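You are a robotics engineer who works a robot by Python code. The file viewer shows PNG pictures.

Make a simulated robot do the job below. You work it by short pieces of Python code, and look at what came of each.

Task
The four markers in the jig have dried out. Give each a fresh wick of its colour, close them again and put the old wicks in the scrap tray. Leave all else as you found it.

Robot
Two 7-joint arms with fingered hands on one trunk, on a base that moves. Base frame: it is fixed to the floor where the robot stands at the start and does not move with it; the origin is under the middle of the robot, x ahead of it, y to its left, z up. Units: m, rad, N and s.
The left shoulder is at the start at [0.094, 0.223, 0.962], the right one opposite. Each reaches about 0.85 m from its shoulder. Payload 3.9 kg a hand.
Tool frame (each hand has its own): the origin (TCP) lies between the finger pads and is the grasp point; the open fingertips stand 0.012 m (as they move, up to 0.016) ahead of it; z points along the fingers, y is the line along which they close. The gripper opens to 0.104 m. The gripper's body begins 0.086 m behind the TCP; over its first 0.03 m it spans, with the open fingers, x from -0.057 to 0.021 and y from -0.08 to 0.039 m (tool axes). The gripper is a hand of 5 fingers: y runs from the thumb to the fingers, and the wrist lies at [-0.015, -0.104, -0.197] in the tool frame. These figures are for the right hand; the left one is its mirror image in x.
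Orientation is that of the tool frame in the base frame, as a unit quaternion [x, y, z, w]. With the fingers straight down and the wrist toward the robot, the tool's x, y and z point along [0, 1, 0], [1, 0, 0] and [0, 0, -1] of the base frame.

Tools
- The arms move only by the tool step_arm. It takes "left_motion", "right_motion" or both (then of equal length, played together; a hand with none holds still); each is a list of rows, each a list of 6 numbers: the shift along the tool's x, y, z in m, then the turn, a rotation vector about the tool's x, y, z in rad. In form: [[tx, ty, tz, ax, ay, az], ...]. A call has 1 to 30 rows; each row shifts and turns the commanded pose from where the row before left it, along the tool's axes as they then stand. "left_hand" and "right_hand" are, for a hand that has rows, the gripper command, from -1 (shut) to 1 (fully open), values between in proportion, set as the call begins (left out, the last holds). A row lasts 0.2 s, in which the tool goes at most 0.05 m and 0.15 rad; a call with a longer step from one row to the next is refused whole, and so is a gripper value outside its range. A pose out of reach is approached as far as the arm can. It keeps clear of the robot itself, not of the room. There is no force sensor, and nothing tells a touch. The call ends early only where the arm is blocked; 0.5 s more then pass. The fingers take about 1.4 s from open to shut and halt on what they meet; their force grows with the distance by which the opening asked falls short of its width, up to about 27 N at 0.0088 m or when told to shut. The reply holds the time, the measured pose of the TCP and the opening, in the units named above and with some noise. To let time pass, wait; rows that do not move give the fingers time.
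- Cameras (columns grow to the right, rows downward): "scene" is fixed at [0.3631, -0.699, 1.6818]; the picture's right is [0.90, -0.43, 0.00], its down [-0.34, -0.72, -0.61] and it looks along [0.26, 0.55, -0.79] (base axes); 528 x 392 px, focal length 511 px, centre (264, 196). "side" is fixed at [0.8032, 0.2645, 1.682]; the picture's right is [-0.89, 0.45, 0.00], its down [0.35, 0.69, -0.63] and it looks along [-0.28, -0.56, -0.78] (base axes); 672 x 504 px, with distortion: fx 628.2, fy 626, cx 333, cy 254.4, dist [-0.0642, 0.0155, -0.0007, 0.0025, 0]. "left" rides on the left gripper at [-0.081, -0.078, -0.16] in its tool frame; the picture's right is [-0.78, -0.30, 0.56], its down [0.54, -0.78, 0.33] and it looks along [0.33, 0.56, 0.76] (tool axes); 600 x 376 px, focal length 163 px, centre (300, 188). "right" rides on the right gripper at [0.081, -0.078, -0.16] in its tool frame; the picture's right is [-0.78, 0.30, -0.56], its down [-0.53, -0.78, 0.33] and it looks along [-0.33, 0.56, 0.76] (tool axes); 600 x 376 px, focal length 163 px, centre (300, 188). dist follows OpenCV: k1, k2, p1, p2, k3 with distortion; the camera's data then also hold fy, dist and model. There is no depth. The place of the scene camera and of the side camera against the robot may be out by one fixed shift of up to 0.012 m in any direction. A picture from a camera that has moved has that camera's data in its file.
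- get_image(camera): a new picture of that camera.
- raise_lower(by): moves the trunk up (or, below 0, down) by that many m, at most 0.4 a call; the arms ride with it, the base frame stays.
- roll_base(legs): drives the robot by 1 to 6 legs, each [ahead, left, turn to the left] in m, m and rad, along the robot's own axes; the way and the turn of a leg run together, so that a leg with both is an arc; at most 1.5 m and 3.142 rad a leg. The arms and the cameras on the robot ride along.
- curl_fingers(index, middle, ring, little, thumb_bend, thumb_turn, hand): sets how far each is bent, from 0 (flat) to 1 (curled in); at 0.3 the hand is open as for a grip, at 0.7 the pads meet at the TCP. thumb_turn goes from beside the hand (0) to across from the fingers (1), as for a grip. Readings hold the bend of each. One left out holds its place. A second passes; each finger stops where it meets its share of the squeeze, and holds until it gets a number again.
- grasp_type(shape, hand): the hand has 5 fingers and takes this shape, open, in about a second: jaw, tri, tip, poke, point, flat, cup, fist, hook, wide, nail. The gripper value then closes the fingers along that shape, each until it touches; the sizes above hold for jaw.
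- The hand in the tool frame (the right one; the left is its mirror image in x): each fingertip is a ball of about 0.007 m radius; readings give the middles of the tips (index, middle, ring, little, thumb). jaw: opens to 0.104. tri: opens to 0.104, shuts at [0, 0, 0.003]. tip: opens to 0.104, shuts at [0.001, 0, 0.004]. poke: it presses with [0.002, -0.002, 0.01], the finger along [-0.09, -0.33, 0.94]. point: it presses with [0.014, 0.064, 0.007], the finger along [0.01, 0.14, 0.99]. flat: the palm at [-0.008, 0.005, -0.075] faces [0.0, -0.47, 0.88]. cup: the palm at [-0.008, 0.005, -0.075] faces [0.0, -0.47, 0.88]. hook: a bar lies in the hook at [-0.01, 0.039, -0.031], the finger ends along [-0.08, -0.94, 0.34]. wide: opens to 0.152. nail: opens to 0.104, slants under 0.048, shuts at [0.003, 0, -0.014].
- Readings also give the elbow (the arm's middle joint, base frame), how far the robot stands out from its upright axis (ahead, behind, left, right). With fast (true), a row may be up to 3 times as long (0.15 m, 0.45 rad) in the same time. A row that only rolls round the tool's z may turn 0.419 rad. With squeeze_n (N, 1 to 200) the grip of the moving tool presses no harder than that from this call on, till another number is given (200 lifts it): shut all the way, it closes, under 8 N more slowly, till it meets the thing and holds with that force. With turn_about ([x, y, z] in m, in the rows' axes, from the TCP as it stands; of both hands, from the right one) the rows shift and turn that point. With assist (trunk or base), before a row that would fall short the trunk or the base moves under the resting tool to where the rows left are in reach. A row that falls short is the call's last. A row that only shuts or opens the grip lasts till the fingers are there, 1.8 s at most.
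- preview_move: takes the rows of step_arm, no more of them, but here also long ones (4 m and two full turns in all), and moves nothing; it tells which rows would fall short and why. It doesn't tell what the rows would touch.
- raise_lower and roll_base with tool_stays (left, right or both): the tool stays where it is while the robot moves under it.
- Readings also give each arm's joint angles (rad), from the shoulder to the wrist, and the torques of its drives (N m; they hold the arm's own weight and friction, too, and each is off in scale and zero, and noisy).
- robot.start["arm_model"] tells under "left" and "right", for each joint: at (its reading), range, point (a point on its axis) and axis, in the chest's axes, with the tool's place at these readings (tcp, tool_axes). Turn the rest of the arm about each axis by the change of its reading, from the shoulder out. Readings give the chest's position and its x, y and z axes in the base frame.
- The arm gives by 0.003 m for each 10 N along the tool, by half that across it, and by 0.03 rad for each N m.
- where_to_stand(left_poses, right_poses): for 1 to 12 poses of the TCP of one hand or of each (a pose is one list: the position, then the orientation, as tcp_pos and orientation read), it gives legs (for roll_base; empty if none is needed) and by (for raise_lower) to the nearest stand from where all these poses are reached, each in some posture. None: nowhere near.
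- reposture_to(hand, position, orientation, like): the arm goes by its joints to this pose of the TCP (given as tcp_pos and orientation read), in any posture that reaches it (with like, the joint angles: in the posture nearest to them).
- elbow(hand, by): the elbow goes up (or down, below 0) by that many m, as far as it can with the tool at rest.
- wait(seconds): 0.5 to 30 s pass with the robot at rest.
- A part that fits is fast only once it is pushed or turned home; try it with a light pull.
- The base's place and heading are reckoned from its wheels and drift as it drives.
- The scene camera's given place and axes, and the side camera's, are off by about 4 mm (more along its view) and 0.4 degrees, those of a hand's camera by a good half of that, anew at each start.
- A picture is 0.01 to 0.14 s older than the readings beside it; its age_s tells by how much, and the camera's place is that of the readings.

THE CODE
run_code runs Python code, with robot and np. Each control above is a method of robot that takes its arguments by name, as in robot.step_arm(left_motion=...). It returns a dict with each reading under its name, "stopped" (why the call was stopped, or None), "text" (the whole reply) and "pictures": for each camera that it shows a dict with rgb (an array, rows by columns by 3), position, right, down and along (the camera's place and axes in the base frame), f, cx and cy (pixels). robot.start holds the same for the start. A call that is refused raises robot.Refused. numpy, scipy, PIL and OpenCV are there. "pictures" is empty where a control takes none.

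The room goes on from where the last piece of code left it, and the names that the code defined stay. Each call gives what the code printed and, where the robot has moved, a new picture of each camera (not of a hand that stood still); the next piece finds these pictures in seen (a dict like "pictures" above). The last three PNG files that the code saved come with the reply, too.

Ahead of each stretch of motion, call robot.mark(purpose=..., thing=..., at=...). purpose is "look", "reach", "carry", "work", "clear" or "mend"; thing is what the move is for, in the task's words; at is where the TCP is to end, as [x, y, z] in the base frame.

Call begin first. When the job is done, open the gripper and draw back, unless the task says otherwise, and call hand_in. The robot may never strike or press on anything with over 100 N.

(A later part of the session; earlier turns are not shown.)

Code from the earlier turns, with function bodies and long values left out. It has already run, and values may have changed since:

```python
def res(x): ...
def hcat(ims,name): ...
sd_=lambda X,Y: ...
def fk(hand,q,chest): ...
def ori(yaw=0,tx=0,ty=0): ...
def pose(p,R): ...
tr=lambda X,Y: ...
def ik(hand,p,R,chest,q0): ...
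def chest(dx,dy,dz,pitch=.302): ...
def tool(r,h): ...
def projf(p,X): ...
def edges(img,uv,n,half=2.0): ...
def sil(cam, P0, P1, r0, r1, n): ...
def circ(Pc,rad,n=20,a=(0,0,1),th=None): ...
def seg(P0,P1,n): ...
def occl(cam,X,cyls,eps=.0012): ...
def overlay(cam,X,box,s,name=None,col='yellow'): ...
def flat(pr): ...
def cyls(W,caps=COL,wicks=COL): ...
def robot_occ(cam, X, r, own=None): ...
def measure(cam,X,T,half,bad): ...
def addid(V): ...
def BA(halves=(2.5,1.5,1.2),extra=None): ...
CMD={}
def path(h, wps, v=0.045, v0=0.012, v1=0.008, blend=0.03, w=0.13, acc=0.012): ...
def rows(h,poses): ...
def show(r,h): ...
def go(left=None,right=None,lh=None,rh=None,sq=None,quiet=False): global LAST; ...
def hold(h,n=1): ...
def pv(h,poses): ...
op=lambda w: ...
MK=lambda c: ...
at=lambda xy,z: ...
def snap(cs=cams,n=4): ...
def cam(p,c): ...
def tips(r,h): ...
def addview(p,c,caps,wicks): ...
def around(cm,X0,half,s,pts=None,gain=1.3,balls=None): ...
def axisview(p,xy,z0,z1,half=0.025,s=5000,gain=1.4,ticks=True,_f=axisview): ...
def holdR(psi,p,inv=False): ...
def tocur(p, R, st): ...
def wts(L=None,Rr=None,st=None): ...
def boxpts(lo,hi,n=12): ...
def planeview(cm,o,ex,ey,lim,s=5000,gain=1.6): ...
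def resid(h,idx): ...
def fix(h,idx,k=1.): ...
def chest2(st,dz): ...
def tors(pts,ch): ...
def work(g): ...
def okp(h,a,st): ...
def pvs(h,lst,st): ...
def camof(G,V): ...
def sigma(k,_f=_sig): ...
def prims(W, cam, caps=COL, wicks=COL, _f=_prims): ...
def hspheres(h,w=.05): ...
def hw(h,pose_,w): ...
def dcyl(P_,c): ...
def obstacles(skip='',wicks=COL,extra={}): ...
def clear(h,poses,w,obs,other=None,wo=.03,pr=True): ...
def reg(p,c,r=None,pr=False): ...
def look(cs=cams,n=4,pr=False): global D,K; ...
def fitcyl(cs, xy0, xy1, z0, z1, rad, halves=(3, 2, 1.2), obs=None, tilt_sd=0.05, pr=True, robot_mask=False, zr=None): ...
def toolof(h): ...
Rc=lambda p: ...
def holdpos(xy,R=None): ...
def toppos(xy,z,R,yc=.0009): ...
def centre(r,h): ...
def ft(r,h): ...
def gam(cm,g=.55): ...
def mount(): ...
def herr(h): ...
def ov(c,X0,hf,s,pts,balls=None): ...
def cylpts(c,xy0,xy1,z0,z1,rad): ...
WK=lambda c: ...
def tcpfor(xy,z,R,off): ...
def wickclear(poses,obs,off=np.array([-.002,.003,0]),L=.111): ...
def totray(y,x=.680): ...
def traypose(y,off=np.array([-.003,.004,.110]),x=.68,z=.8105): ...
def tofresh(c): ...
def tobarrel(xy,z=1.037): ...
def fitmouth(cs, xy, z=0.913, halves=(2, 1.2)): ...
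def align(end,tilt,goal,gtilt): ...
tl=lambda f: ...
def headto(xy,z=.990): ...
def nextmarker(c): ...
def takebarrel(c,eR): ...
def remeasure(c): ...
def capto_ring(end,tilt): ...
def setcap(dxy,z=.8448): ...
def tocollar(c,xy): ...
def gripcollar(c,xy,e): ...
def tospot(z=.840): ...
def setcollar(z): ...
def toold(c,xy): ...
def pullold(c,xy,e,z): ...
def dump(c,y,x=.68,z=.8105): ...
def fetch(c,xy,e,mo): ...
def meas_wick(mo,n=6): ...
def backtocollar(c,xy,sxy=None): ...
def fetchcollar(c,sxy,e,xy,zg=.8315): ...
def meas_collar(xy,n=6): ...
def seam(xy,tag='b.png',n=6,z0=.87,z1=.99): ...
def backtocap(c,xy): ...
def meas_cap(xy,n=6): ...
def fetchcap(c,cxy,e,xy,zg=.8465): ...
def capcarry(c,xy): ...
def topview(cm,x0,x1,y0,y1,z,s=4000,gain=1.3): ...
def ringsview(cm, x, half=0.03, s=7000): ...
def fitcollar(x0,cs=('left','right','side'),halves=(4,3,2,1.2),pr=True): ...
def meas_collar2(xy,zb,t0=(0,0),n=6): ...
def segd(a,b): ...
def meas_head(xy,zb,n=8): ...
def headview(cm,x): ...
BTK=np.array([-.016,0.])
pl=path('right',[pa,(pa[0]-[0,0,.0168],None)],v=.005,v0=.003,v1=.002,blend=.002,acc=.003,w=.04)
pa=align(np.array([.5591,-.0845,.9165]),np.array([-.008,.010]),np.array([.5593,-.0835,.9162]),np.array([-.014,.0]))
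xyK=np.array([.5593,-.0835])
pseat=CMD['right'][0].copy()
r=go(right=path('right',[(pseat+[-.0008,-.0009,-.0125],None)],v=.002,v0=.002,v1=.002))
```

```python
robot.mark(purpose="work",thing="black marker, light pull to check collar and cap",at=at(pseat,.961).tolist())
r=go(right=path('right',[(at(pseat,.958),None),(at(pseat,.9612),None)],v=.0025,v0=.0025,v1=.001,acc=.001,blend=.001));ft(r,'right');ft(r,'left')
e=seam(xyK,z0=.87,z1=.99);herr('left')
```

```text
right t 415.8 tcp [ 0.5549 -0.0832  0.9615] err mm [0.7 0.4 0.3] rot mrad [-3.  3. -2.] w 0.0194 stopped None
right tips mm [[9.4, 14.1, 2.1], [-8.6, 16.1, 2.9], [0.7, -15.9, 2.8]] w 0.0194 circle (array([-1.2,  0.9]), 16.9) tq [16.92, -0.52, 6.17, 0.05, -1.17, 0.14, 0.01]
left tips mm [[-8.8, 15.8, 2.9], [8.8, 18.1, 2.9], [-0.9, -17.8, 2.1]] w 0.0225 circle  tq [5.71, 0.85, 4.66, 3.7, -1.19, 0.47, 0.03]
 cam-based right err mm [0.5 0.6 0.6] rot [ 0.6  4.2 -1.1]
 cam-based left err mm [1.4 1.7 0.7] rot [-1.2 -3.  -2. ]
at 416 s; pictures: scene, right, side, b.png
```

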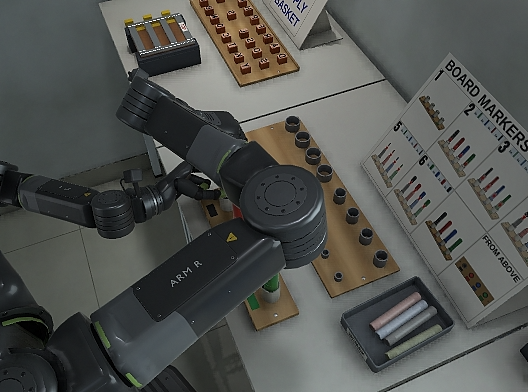

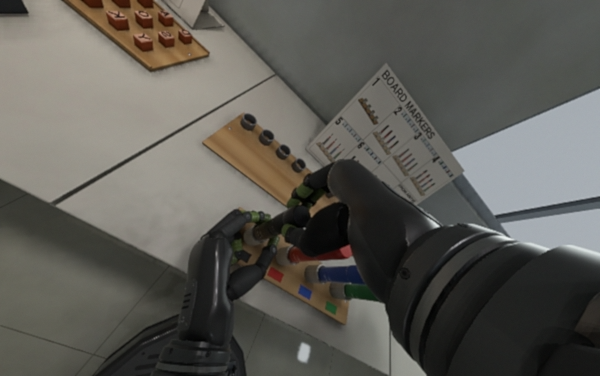

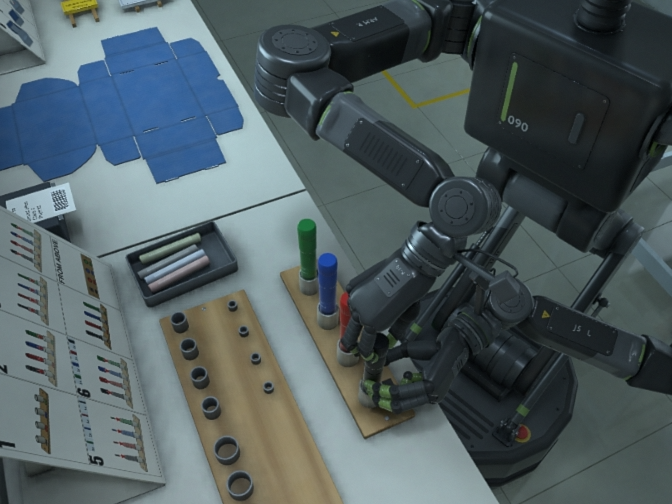

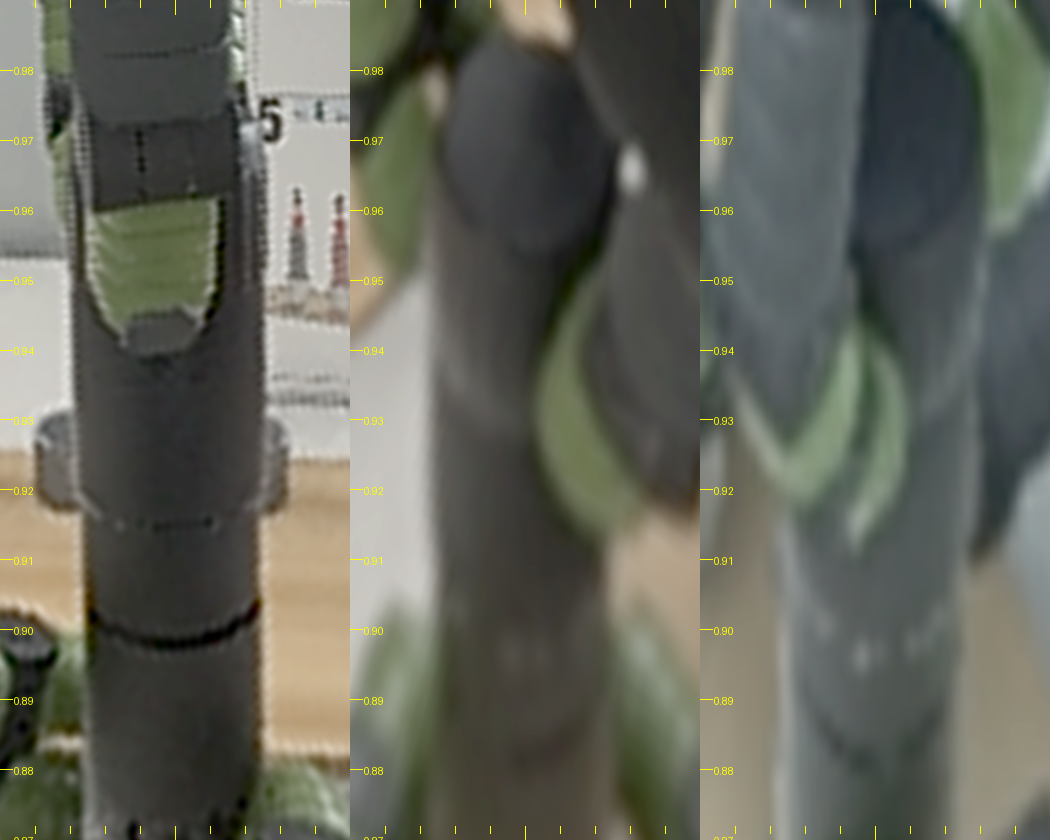

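```python
robot.mark(purpose="mend",thing="head of the black marker, lifted clear to be pressed home again",at=at(pseat,.999).tolist())
r=go(right=path('right',[(at(pseat,.975),None),(at(pseat[:2]+[.0003,-.0007],.999),None)],v=.009,v0=.003,v1=.005,acc=.003,blend=.002));ft(r,'right')
bx,b1,c1=meas_head(xyK,.9425)
look(n=8)
hcat([axisview(gam(K['left']),bx(.912),.885,.965,half=.022,s=11000,gain=2.0),axisview(gam(K['side']),bx(.912),.865,.945,half=.022,s=11000,gain=1.6)],'a.png')
```

```text
right t 417.5 tcp [ 0.5567 -0.0845  0.9995] err mm [ 2.2 -0.2  0.5] rot mrad [-0.  3. -0.] w 0.0178 stopped None
right tips mm [[8.6, 15.9, 3.6], [-9.1, 17.0, 3.4], [0.0, -16.2, 3.4]] w 0.0178 circle (array([-1.2,  1.3]), 17.6) tq [15.99, 0.05, 5.92, -0.2, -1.2, 0.04, -0.03]
 cam-based right err mm [ 1.3 -0.3  1. ] rot [ 2.6  4.  -0.4]
axis z0.872 [ 0.5607 -0.0833] z0.900 [ 0.5608 -0.0837] r 0.0123 tilt mrad [  2. -13.] sd [0.4 0.3 0.3 0.2] {'left': (24, 0.36), 'right': (15, 0.08), 'side': (21, 0.59)}
axis z0.944 [ 0.5599 -0.0855] z0.957 [ 0.5599 -0.0855] r 0.0124 tilt mrad [ 4. -4.] sd [0.2 0.2 0.2 0.1] {'left': (22, 0.13), 'right': (24, 0.26), 'side': (23, 0.13)}
axis z0.961 [ 0.5603 -0.0853] z1.002 [ 0.5579 -0.0844] r 0.0136 tilt mrad [-58.  21.] sd [0.4 0.1 0.5 0.4] {'left': (24, 0.06), 'right': (12, 0.27), 'side': (13, 0.14)}
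band - neck mm [-0.9 -1.7] cap line at band [ 0.2 -1.7]
at 418 s; pictures: scene, right, side, b.png, a.png
```

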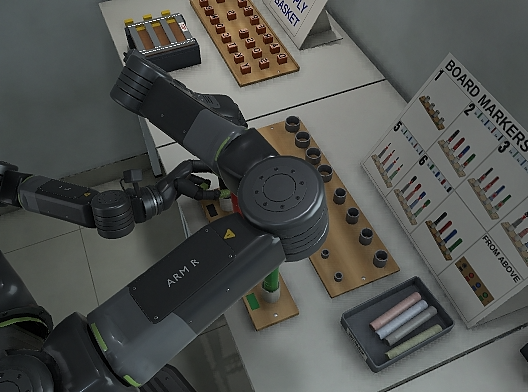

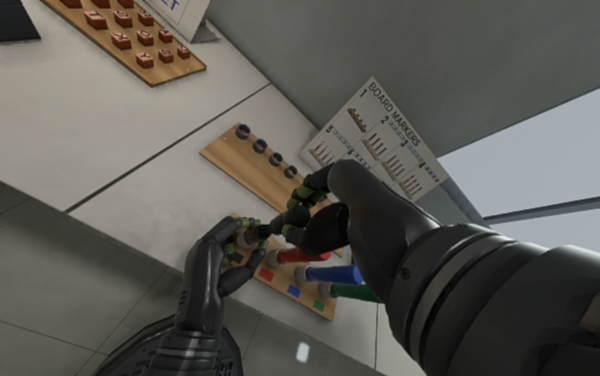

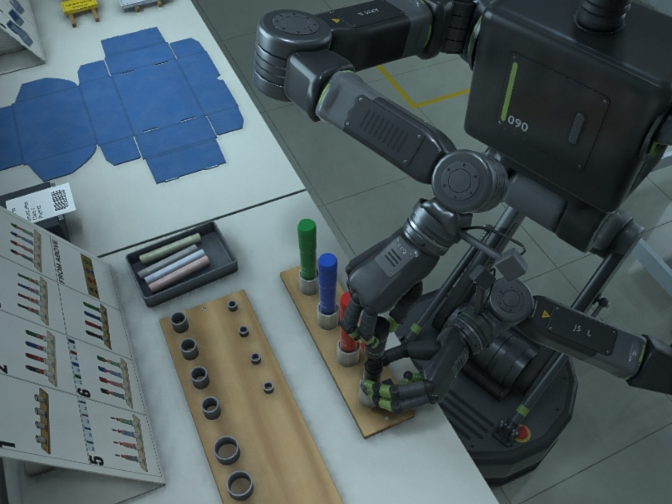

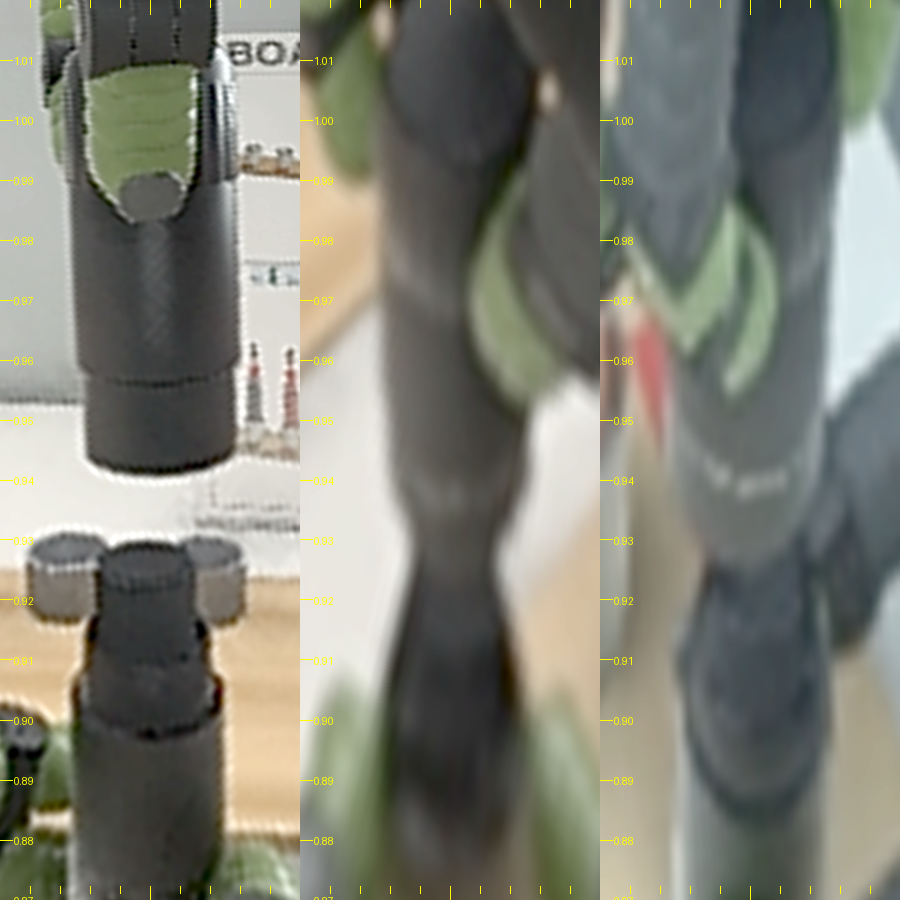

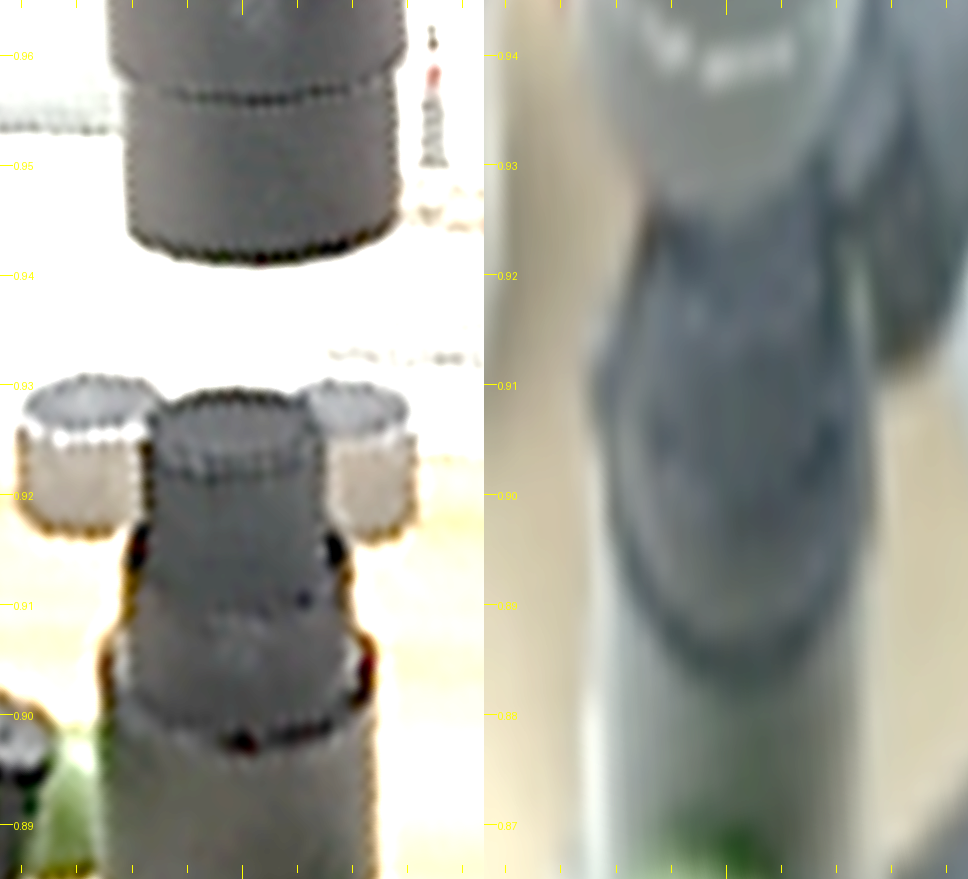

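```python
xyK=np.array([.5600,-.0835])
pa=align(np.array([.5601,-.0855,.9435]),np.array([-.028,.026]),at(xyK,.935),np.array([-.018,.003]));print(pa[0],CMD['right'][0])
pl=path('right',[pa,(pa[0]-[0,0,.0178],None)],v=.005,v0=.003,v1=.002,blend=.002,acc=.003,w=.04)
r=go(right=pl);ft(r,'right')
def prof(cam,xy,zs,half=.022,s=8000):
    # left and right outline of a dark upright thing, in mm from the axis, per height
    im=np.array(axisview(gam(K[cam]),xy,.87,1.0,half=half,s=s,gain=1.0,ticks=False).convert('RGB')).astype(float)
    out=[]
    for z in zs:
        row=im[int((1.0-z)*s)-6:int((1.0-z)*s)+7].mean(0);g=np.linalg.norm(np.gradient(row,axis=0),axis=1);c=len(g)/2;u=(np.arange(len(g))+.5-c)/s*1e3
        ed=[]
        for sg in(-1,1):
            m=(sg*u>9.5)&(sg*u<17);i=np.argmax(g*m);w=g[i-4:i+5];ed.append(float((u[i-4:i+5]*w).sum()/w.sum()))
        out.append((z,round(ed[0],1),round(ed[1],1),round((ed[0]+ed[1])/2,2)))
    return out
bx,b1,c1=meas_head(xyK,.917)
for o in prof('left',xyK,[.878,.885,.892,.922,.927,.938,.945,.952,.96,.968]):print(o)
```

```text
[ 0.5549 -0.0836  0.9906] [ 0.5545 -0.0843  0.999 ]
right t 419.1 tcp [ 0.5553 -0.0836  0.9741] err mm [ 0.4 -0.   1.3] rot mrad [-2.  6.  0.] w 0.0189 stopped None
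right tips mm [[7.6, 14.4, 3.1], [-8.8, 16.8, 4.1], [0.0, -16.2, 3.4]] w 0.0189 circle (array([-2.8,  0.7]), 17.2) tq [16.37, -0.49, 6.04, 0.27, -1.21, 0.19, 0.05]
 cam-based right err mm [0.6 0.4 0.2] rot [-1.4  5.8 -1.4]
axis z0.872 [ 0.56   -0.0837] z0.900 [ 0.56   -0.0839] r 0.0122 tilt mrad [ 1. -7.] sd [0.4 0.3 0.3 0.2] {'left': (24, 0.28), 'right': (20, 0.28), 'side': (23, 0.66)}
axis z0.918 [ 0.5583 -0.0817] z0.931 [ 0.5584 -0.0822] r 0.0122 tilt mrad [  3. -35.] sd [0.2 0.2 0.2 0.2] {'left': (24, 0.43), 'right': (24, 0.21), 'side': (24, 0.17)}
axis z0.935 [ 0.5586 -0.0822] z0.977 [ 0.5571 -0.0837] r 0.0136 tilt mrad [-35. -35.] sd [0.5 0.2 0.5 0.4] {'left': (24, 0.11), 'right': (12, 0.25), 'side': (7, 0.19)}
band - neck mm [-1.7  2. ] cap line at band [-1.   2.1]
(0.878, -13.2, 12.1, -0.57)
(0.885, -12.2, 13.0, 0.42)
(0.892, -11.9, 12.8, 0.43)
(0.922, -13.6, 16.2, 1.28)
(0.927, -13.3, 15.2, 0.95)
(0.938, -14.8, 12.5, -1.17)
(0.945, -14.9, 12.7, -1.12)
(0.952, -14.9, 13.0, -0.94)
(0.96, -10.2, 13.2, 1.49)
(0.968, -11.8, 13.6, 0.86)
at 419 s; pictures: scene, right, side, b.png
```

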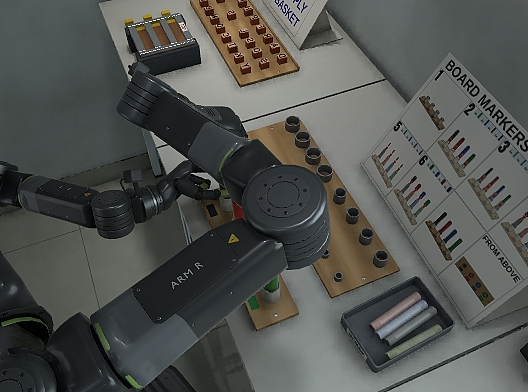

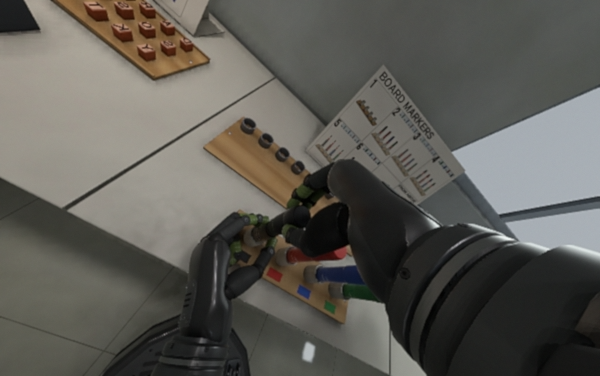

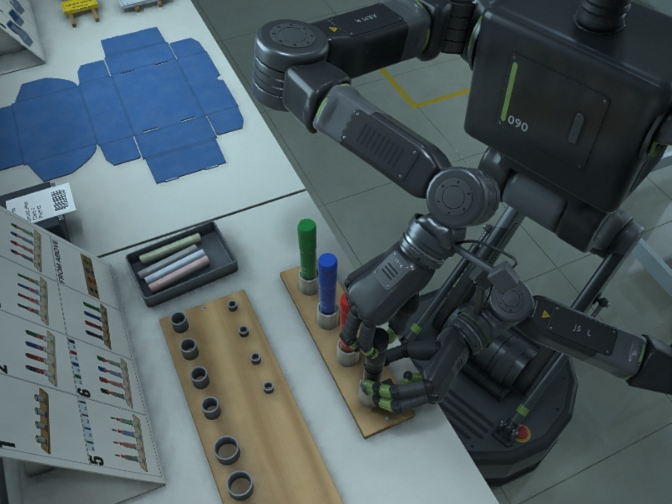

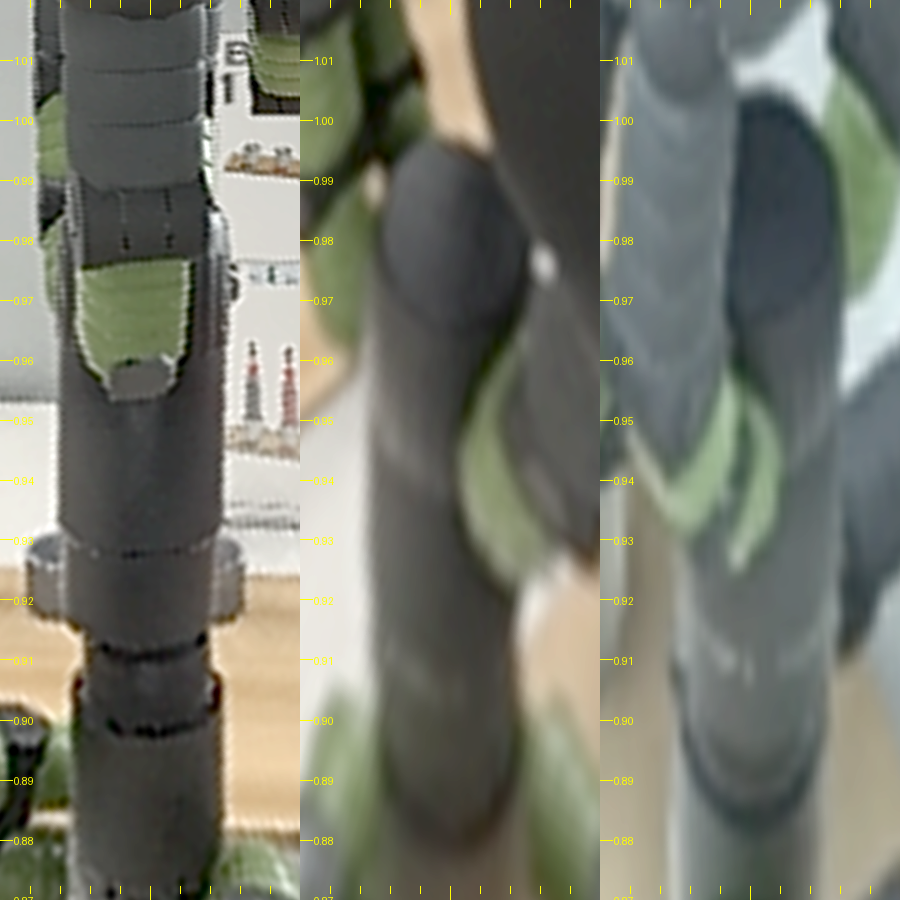

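```python
xyK=bx(.912)
pa=align(at(xyK+[-.0011,.0014],.9165),np.array([-.024,-.013]),at(xyK,.9163),np.array([-.016,.0]));print(pa[0],CMD['right'][0])
r=go(right=path('right',[pa],v=.001,v0=.001,v1=.001,w=.01));ft(r,'right')
bx,b1,c1=meas_head(xyK,.917)
for o in prof('left',xyK,[.885,.892,.938,.945,.952]):print(o)
```

```text
[ 0.5565 -0.0842  0.9726] [ 0.5549 -0.0836  0.9728]
right t 419.8 tcp [ 0.5574 -0.0845  0.9743] err mm [ 0.9 -0.3  1.7] rot mrad [ 4. -1.  0.] w 0.0189 stopped None
right tips mm [[7.6, 14.4, 3.1], [-8.8, 16.8, 4.1], [0.0, -16.2, 3.4]] w 0.0189 circle (array([-2.8,  0.7]), 17.2) tq [16.74, 0.75, 5.97, 0.05, -1.13, 0.02, -0.02]
 cam-based right err mm [1.1 0.6 0.7] rot [ 3.   0.6 -0.5]
axis z0.872 [ 0.5613 -0.0839] z0.900 [ 0.561  -0.0838] r 0.0123 tilt mrad [-13.   5.] sd [0.3 0.3 0.3 0.2] {'left': (23, 0.17), 'right': (12, 0.13), 'side': (21, 0.13)}
axis z0.918 [ 0.5606 -0.0828] z0.931 [ 0.5606 -0.0832] r 0.0122 tilt mrad [  2. -28.] sd [0.2 0.2 0.2 0.2] {'left': (24, 0.3), 'right': (24, 0.17), 'side': (24, 0.18)}
axis z0.935 [ 0.5602 -0.0832] z0.977 [ 0.5596 -0.084 ] r 0.0136 tilt mrad [-14. -20.] sd [0.4 0.2 0.5 0.4] {'left': (24, 0.07), 'right': (11, 0.19), 'side': (10, 0.25)}
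band - neck mm [-0.2  0.8] cap line at band [-0.4  0.8]
(0.885, -12.7, 12.3, -0.19)
(0.892, -12.9, 12.2, -0.36)
(0.938, -14.3, 13.1, -0.62)
(0.945, -14.3, 13.0, -0.67)
(0.952, -14.3, 13.0, -0.62)
at 420 s; pictures: scene, side, b.png
```

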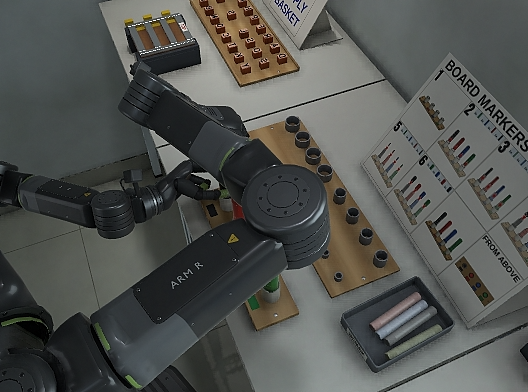

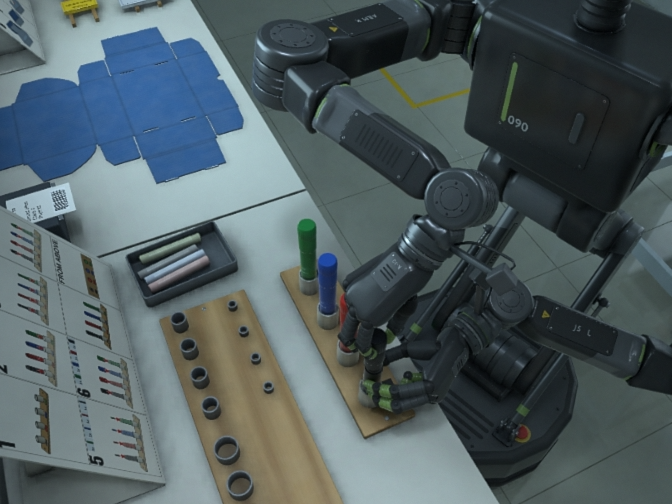

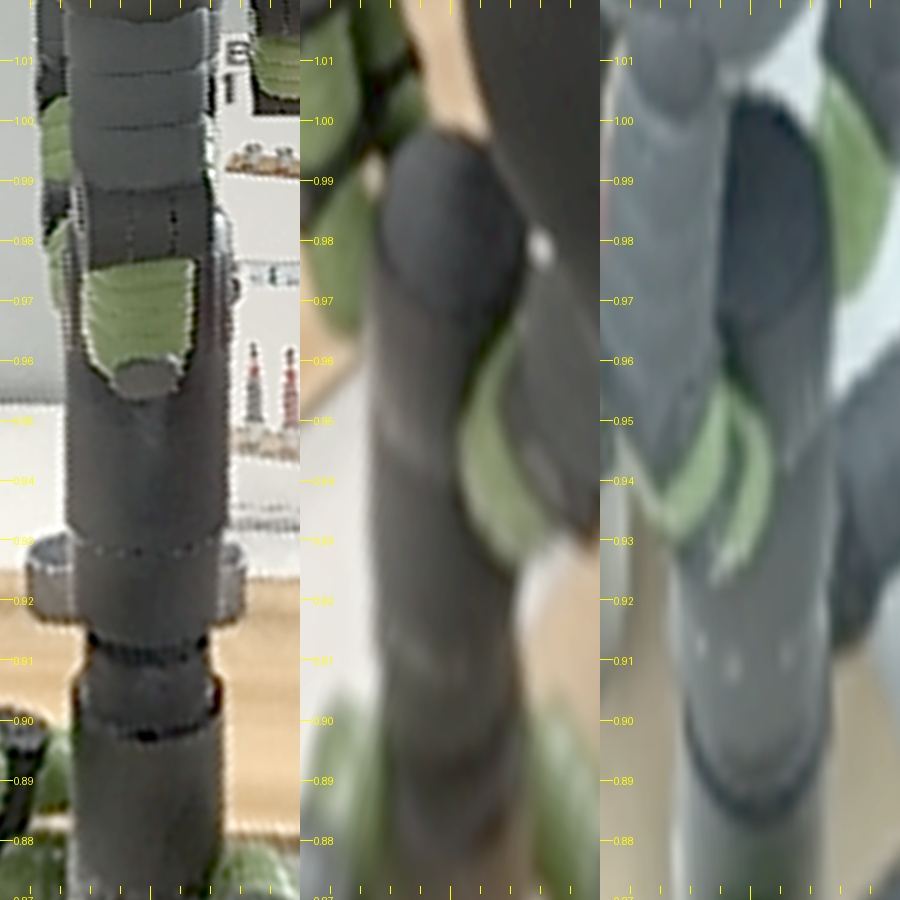

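```python
xyK=np.array([.5605,-.0837])
robot.mark(purpose="work",thing="collar of the black marker, pressed home",at=(CMD['right'][0]-[0,0,.019]).tolist())
r=go(right=path('right',[(CMD['right'][0]+[0,-.0003,-.0112],None)],v=.003,v0=.002,v1=.002,acc=.002));ft(r,'right')
e=seam(xyK,tag='a.png',z0=.87,z1=.99);print(prof('left',xyK,[.885,.892,.935,.942,.95]))
pseat=CMD['right'][0].copy()
if e[2]<.002:
    r=go(right=path('right',[(pseat+[-.0006,-.0004,-.008],None)],v=.0015,v0=.0015,v1=.0015));ft(r,'right')
    e=seam(xyK,z0=.87,z1=.99);print(prof('left',xyK,[.885,.892,.935,.942,.95]))
```

```text
right t 421.1 tcp [ 0.5585 -0.0834  0.9686] err mm [2.  1.1 7.2] rot mrad [ 7. -3. -3.] w 0.0189 stopped None
right tips mm [[9.3, 14.9, 3.2], [-8.5, 16.9, 3.5], [0.3, -14.9, 2.1]] w 0.0189 circle (array([-1.2,  1.8]), 16.8) tq [11.03, -0.95, 2.82, 1.01, 1.23, -0.19, -0.18]
 cam-based right err mm [1.6 1.2 7.1] rot [ 8.3 -4.2 -2.8]
[(0.885, -13.6, 12.4, -0.56), (0.892, -12.8, 12.4, -0.18), (0.935, -14.1, 13.3, -0.38), (0.942, -14.2, 13.2, -0.49), (0.95, -14.0, 13.3, -0.37)]
at 421 s; pictures: scene, right, side, a.png
```

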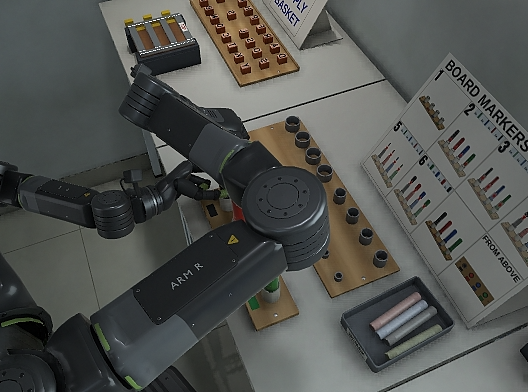

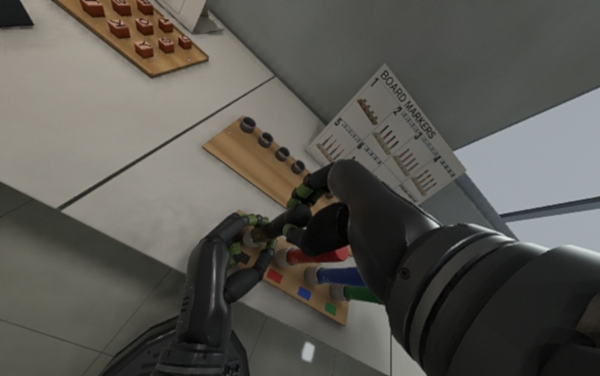

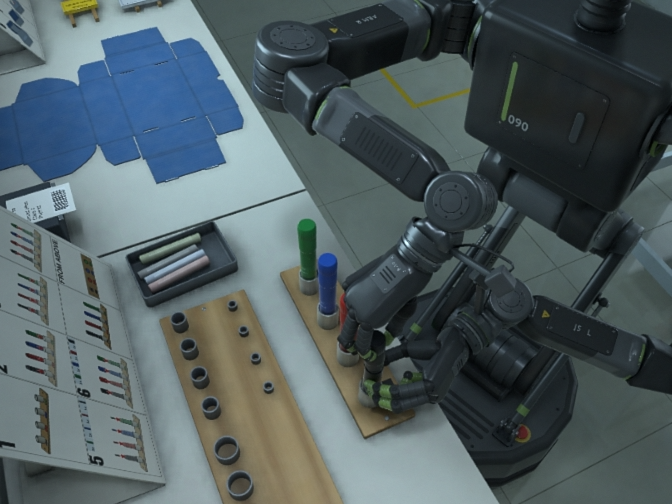

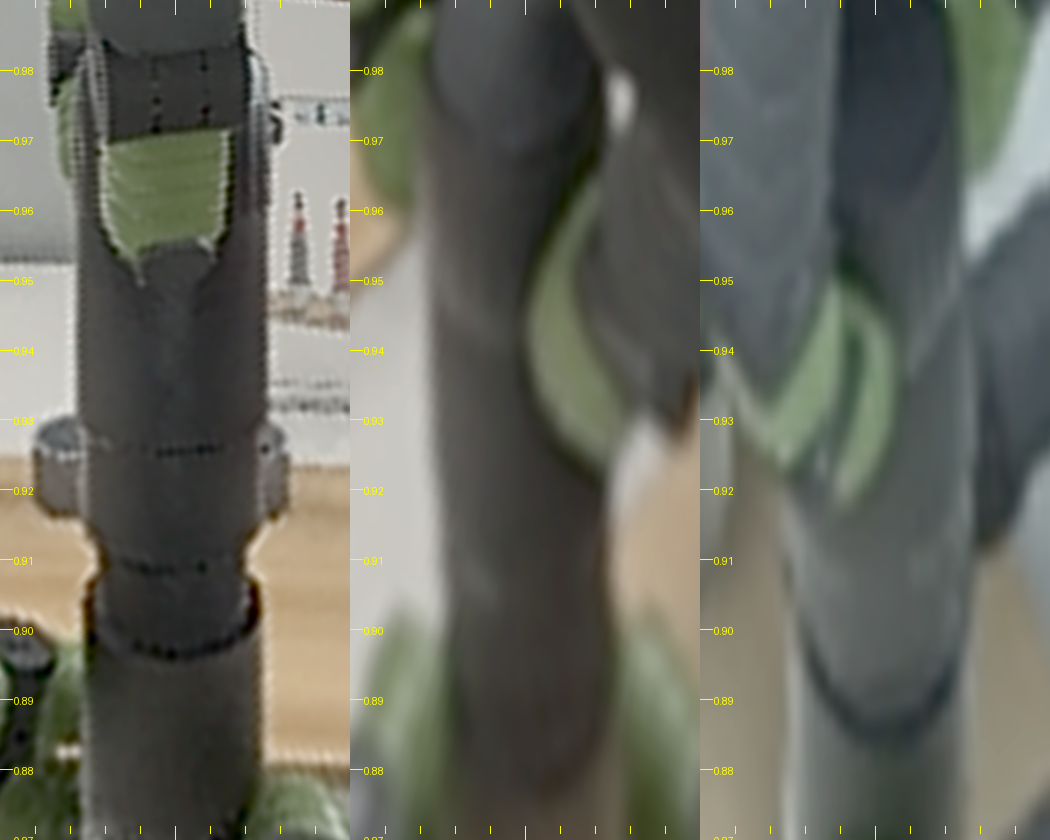

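```python
robot.mark(purpose="mend",thing="head of the black marker, caught on the neck's rim",at=at(CMD['right'][0],.971).tolist())
r=go(right=path('right',[(at(CMD['right'][0],.9705),None)],v=.003,v0=.003,v1=.0015,acc=.002));ft(r,'right')
bx,b1,c1=meas_head(xyK,.916)
print(prof('left',xyK,[.885,.892,.935,.942,.95]))
hcat([axisview(gam(K[k]),xyK,.875,.955,half=.022,s=11000,gain=g) for k,g in(('left',1.8),('side',1.5),('right',1.8))],'a.png')
```

```text
right t 422.5 tcp [ 0.558  -0.0855  0.9708] err mm [ 1.5 -1.   0.3] rot mrad [2. 1. 0.] w 0.0189 stopped None
right tips mm [[8.3, 14.2, 3.0], [-8.3, 16.0, 2.3], [-0.3, -16.2, 2.5]] w 0.0189 circle (array([-1.6,  0.6]), 16.8) tq [16.53, 0.6, 6.06, 0.22, -1.18, 0.13, 0.03]
 cam-based right err mm [ 0.5 -0.1  0.4] rot [ 3.7  1.1 -0.6]
axis z0.872 [ 0.561  -0.0834] z0.900 [ 0.5606 -0.0837] r 0.0125 tilt mrad [-12. -10.] sd [0.3 0.3 0.3 0.2] {'left': (24, 0.3), 'right': (20, 0.24), 'side': (23, 0.08)}
axis z0.917 [ 0.5605 -0.0852] z0.930 [ 0.5604 -0.0852] r 0.0123 tilt mrad [-9. -1.] sd [0.3 0.2 0.3 0.2] {'left': (16, 0.38), 'right': (23, 0.22), 'side': (22, 0.72)}
axis z0.934 [ 0.5596 -0.0849] z0.976 [ 0.5589 -0.0852] r 0.0136 tilt mrad [-16.  -8.] sd [0.4 0.1 0.4 0.3] {'left': (24, 0.1), 'right': (12, 0.12), 'side': (13, 0.23)}
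band - neck mm [-0.  -1.4] cap line at band [-0.7 -1. ]
[(0.885, -13.6, 12.3, -0.64), (0.892, -12.6, 12.2, -0.19), (0.935, -12.5, 15.1, 1.27), (0.942, -12.4, 15.0, 1.3), (0.95, -12.7, 14.9, 1.12)]
at 422 s; pictures: scene, side, b.png, a.png
```

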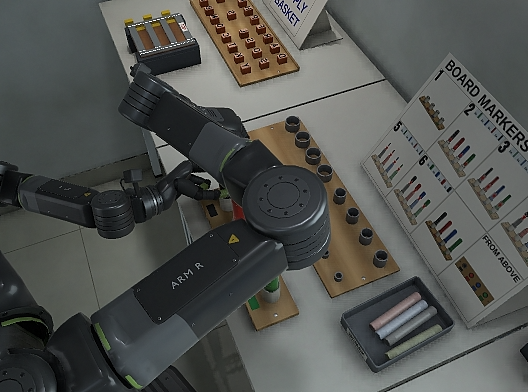

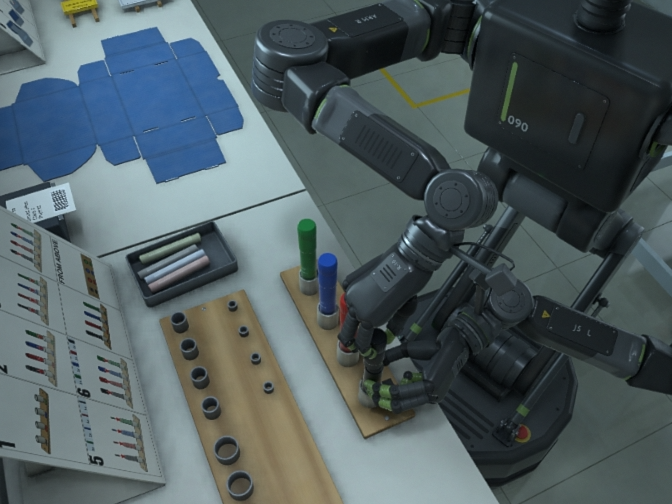

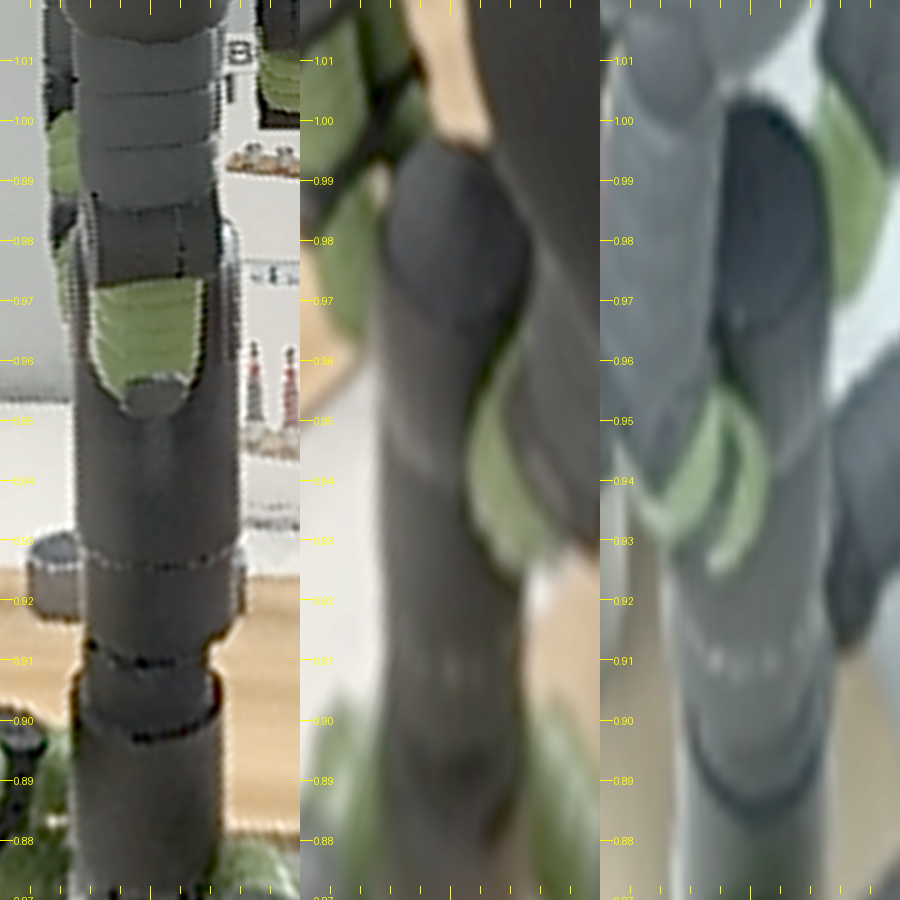

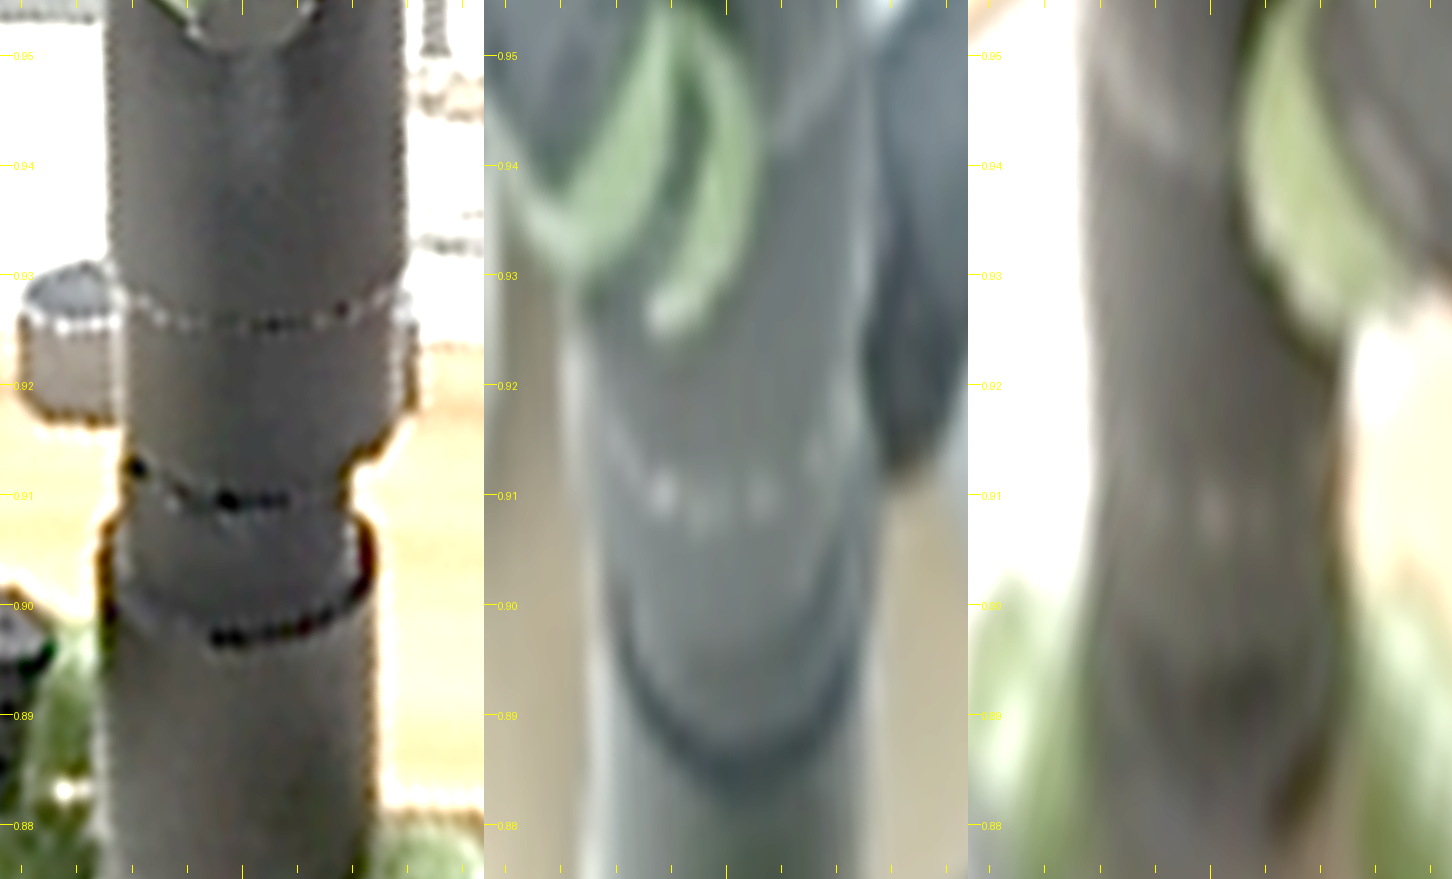

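```python
p0=CMD['right'][0]+[.0003,.0012,0]
r=go(right=path('right',[(p0,None),(p0-[0,0,.0025],None)],v=.001,v0=.001,v1=.001,blend=.0002));ft(r,'right')
look(['left','right','side'],n=8);e=herr('right')
print(prof('left',xyK,[.885,.892,.935,.942,.95]))
hcat([axisview(gam(K[k]),xyK,.875,.955,half=.022,s=11000,gain=g) for k,g in(('left',1.8),('side',1.5),('right',1.8))],'a.png')
```

```text
right t 423.6 tcp [ 0.5584 -0.0844  0.9703] err mm [ 1.6 -1.1  2.3] rot mrad [2. 1. 0.] w 0.019 stopped None
right tips mm [[8.3, 15.3, 3.6], [-8.3, 16.0, 2.3], [-0.3, -16.2, 2.5]] w 0.019 circle (array([-0.6,  0.8]), 17.0) tq [15.28, -0.38, 5.3, 0.01, -1.04, 0.03, -0.08]
 cam-based right err mm [1.2 0.6 2.5] rot [ 3.1  1.4 -1.5]
[(0.885, -13.6, 12.3, -0.65), (0.892, -12.5, 12.2, -0.17), (0.935, -14.3, 13.0, -0.62), (0.942, -14.4, 13.0, -0.74), (0.95, -14.5, 12.8, -0.86)]
at 424 s; pictures: scene, side, a.png
```

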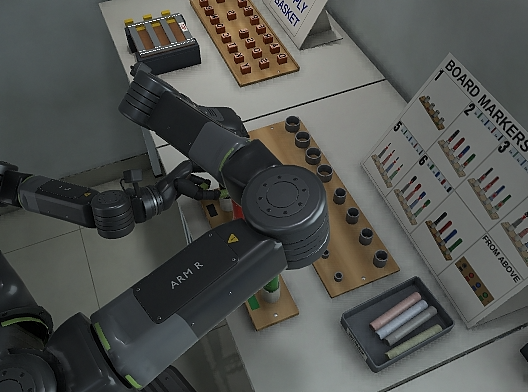

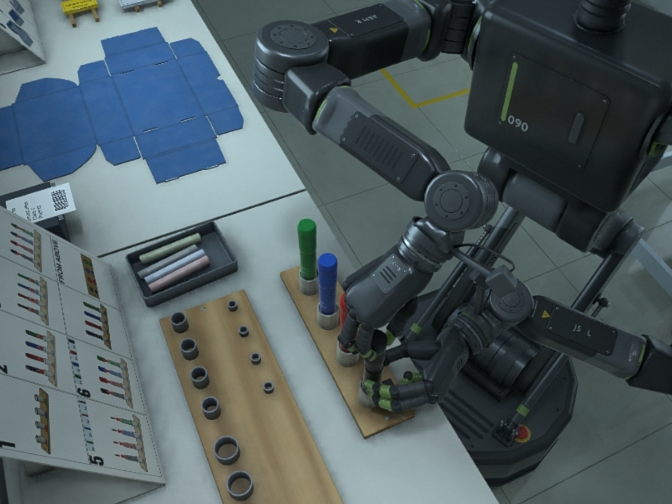

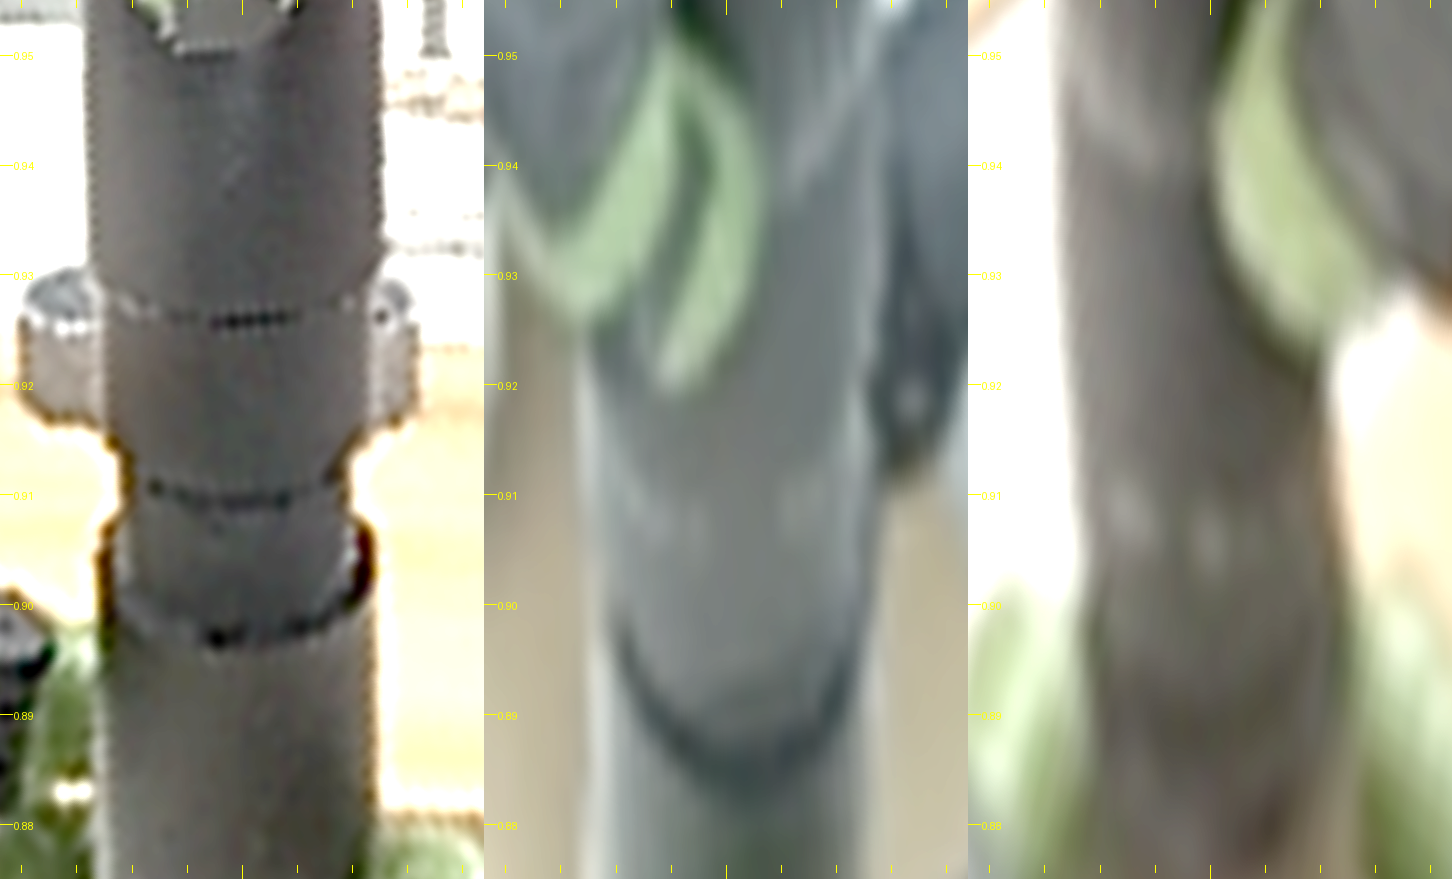

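```python
p0=CMD['right'][0]+[-.0009,-.0002,0]
r=go(right=[(at(CMD['right'][0],.9703),CMD['right'][1]),(at(p0,.9705),CMD['right'][1]),(at(p0,.9695),CMD['right'][1]),(at(p0,.9683),CMD['right'][1]),(at(p0,.9672),CMD['right'][1])]);ft(r,'right')
look(['left','right','side'],n=8);e=herr('right')
print(prof('left',xyK,[.885,.892,.935,.942,.95]))
hcat([axisview(gam(K[k]),xyK,.875,.955,half=.022,s=11000,gain=g) for k,g in(('left',1.8),('side',1.5),('right',1.8))],'a.png')
```

```text
right t 425.1 tcp [ 0.5569 -0.0842  0.9691] err mm [ 1.  -0.7  1.9] rot mrad [2. 1. 0.] w 0.019 stopped None
right tips mm [[9.1, 14.5, 3.6], [-8.3, 16.0, 2.3], [-0.3, -16.2, 2.5]] w 0.019 circle (array([-0.8,  0.8]), 17.0) tq [15.46, 0.41, 5.51, 0.5, -0.7, 0.14, -0.01]
 cam-based right err mm [0.5 0.1 1.8] rot [ 3.8 -1.  -0.5]
[(0.885, -13.4, 13.0, -0.19), (0.892, -12.1, 12.9, 0.39), (0.935, -14.3, 13.2, -0.56), (0.942, -14.3, 13.2, -0.56), (0.95, -14.4, 13.3, -0.55)]
at 425 s; pictures: scene, side, a.png
```

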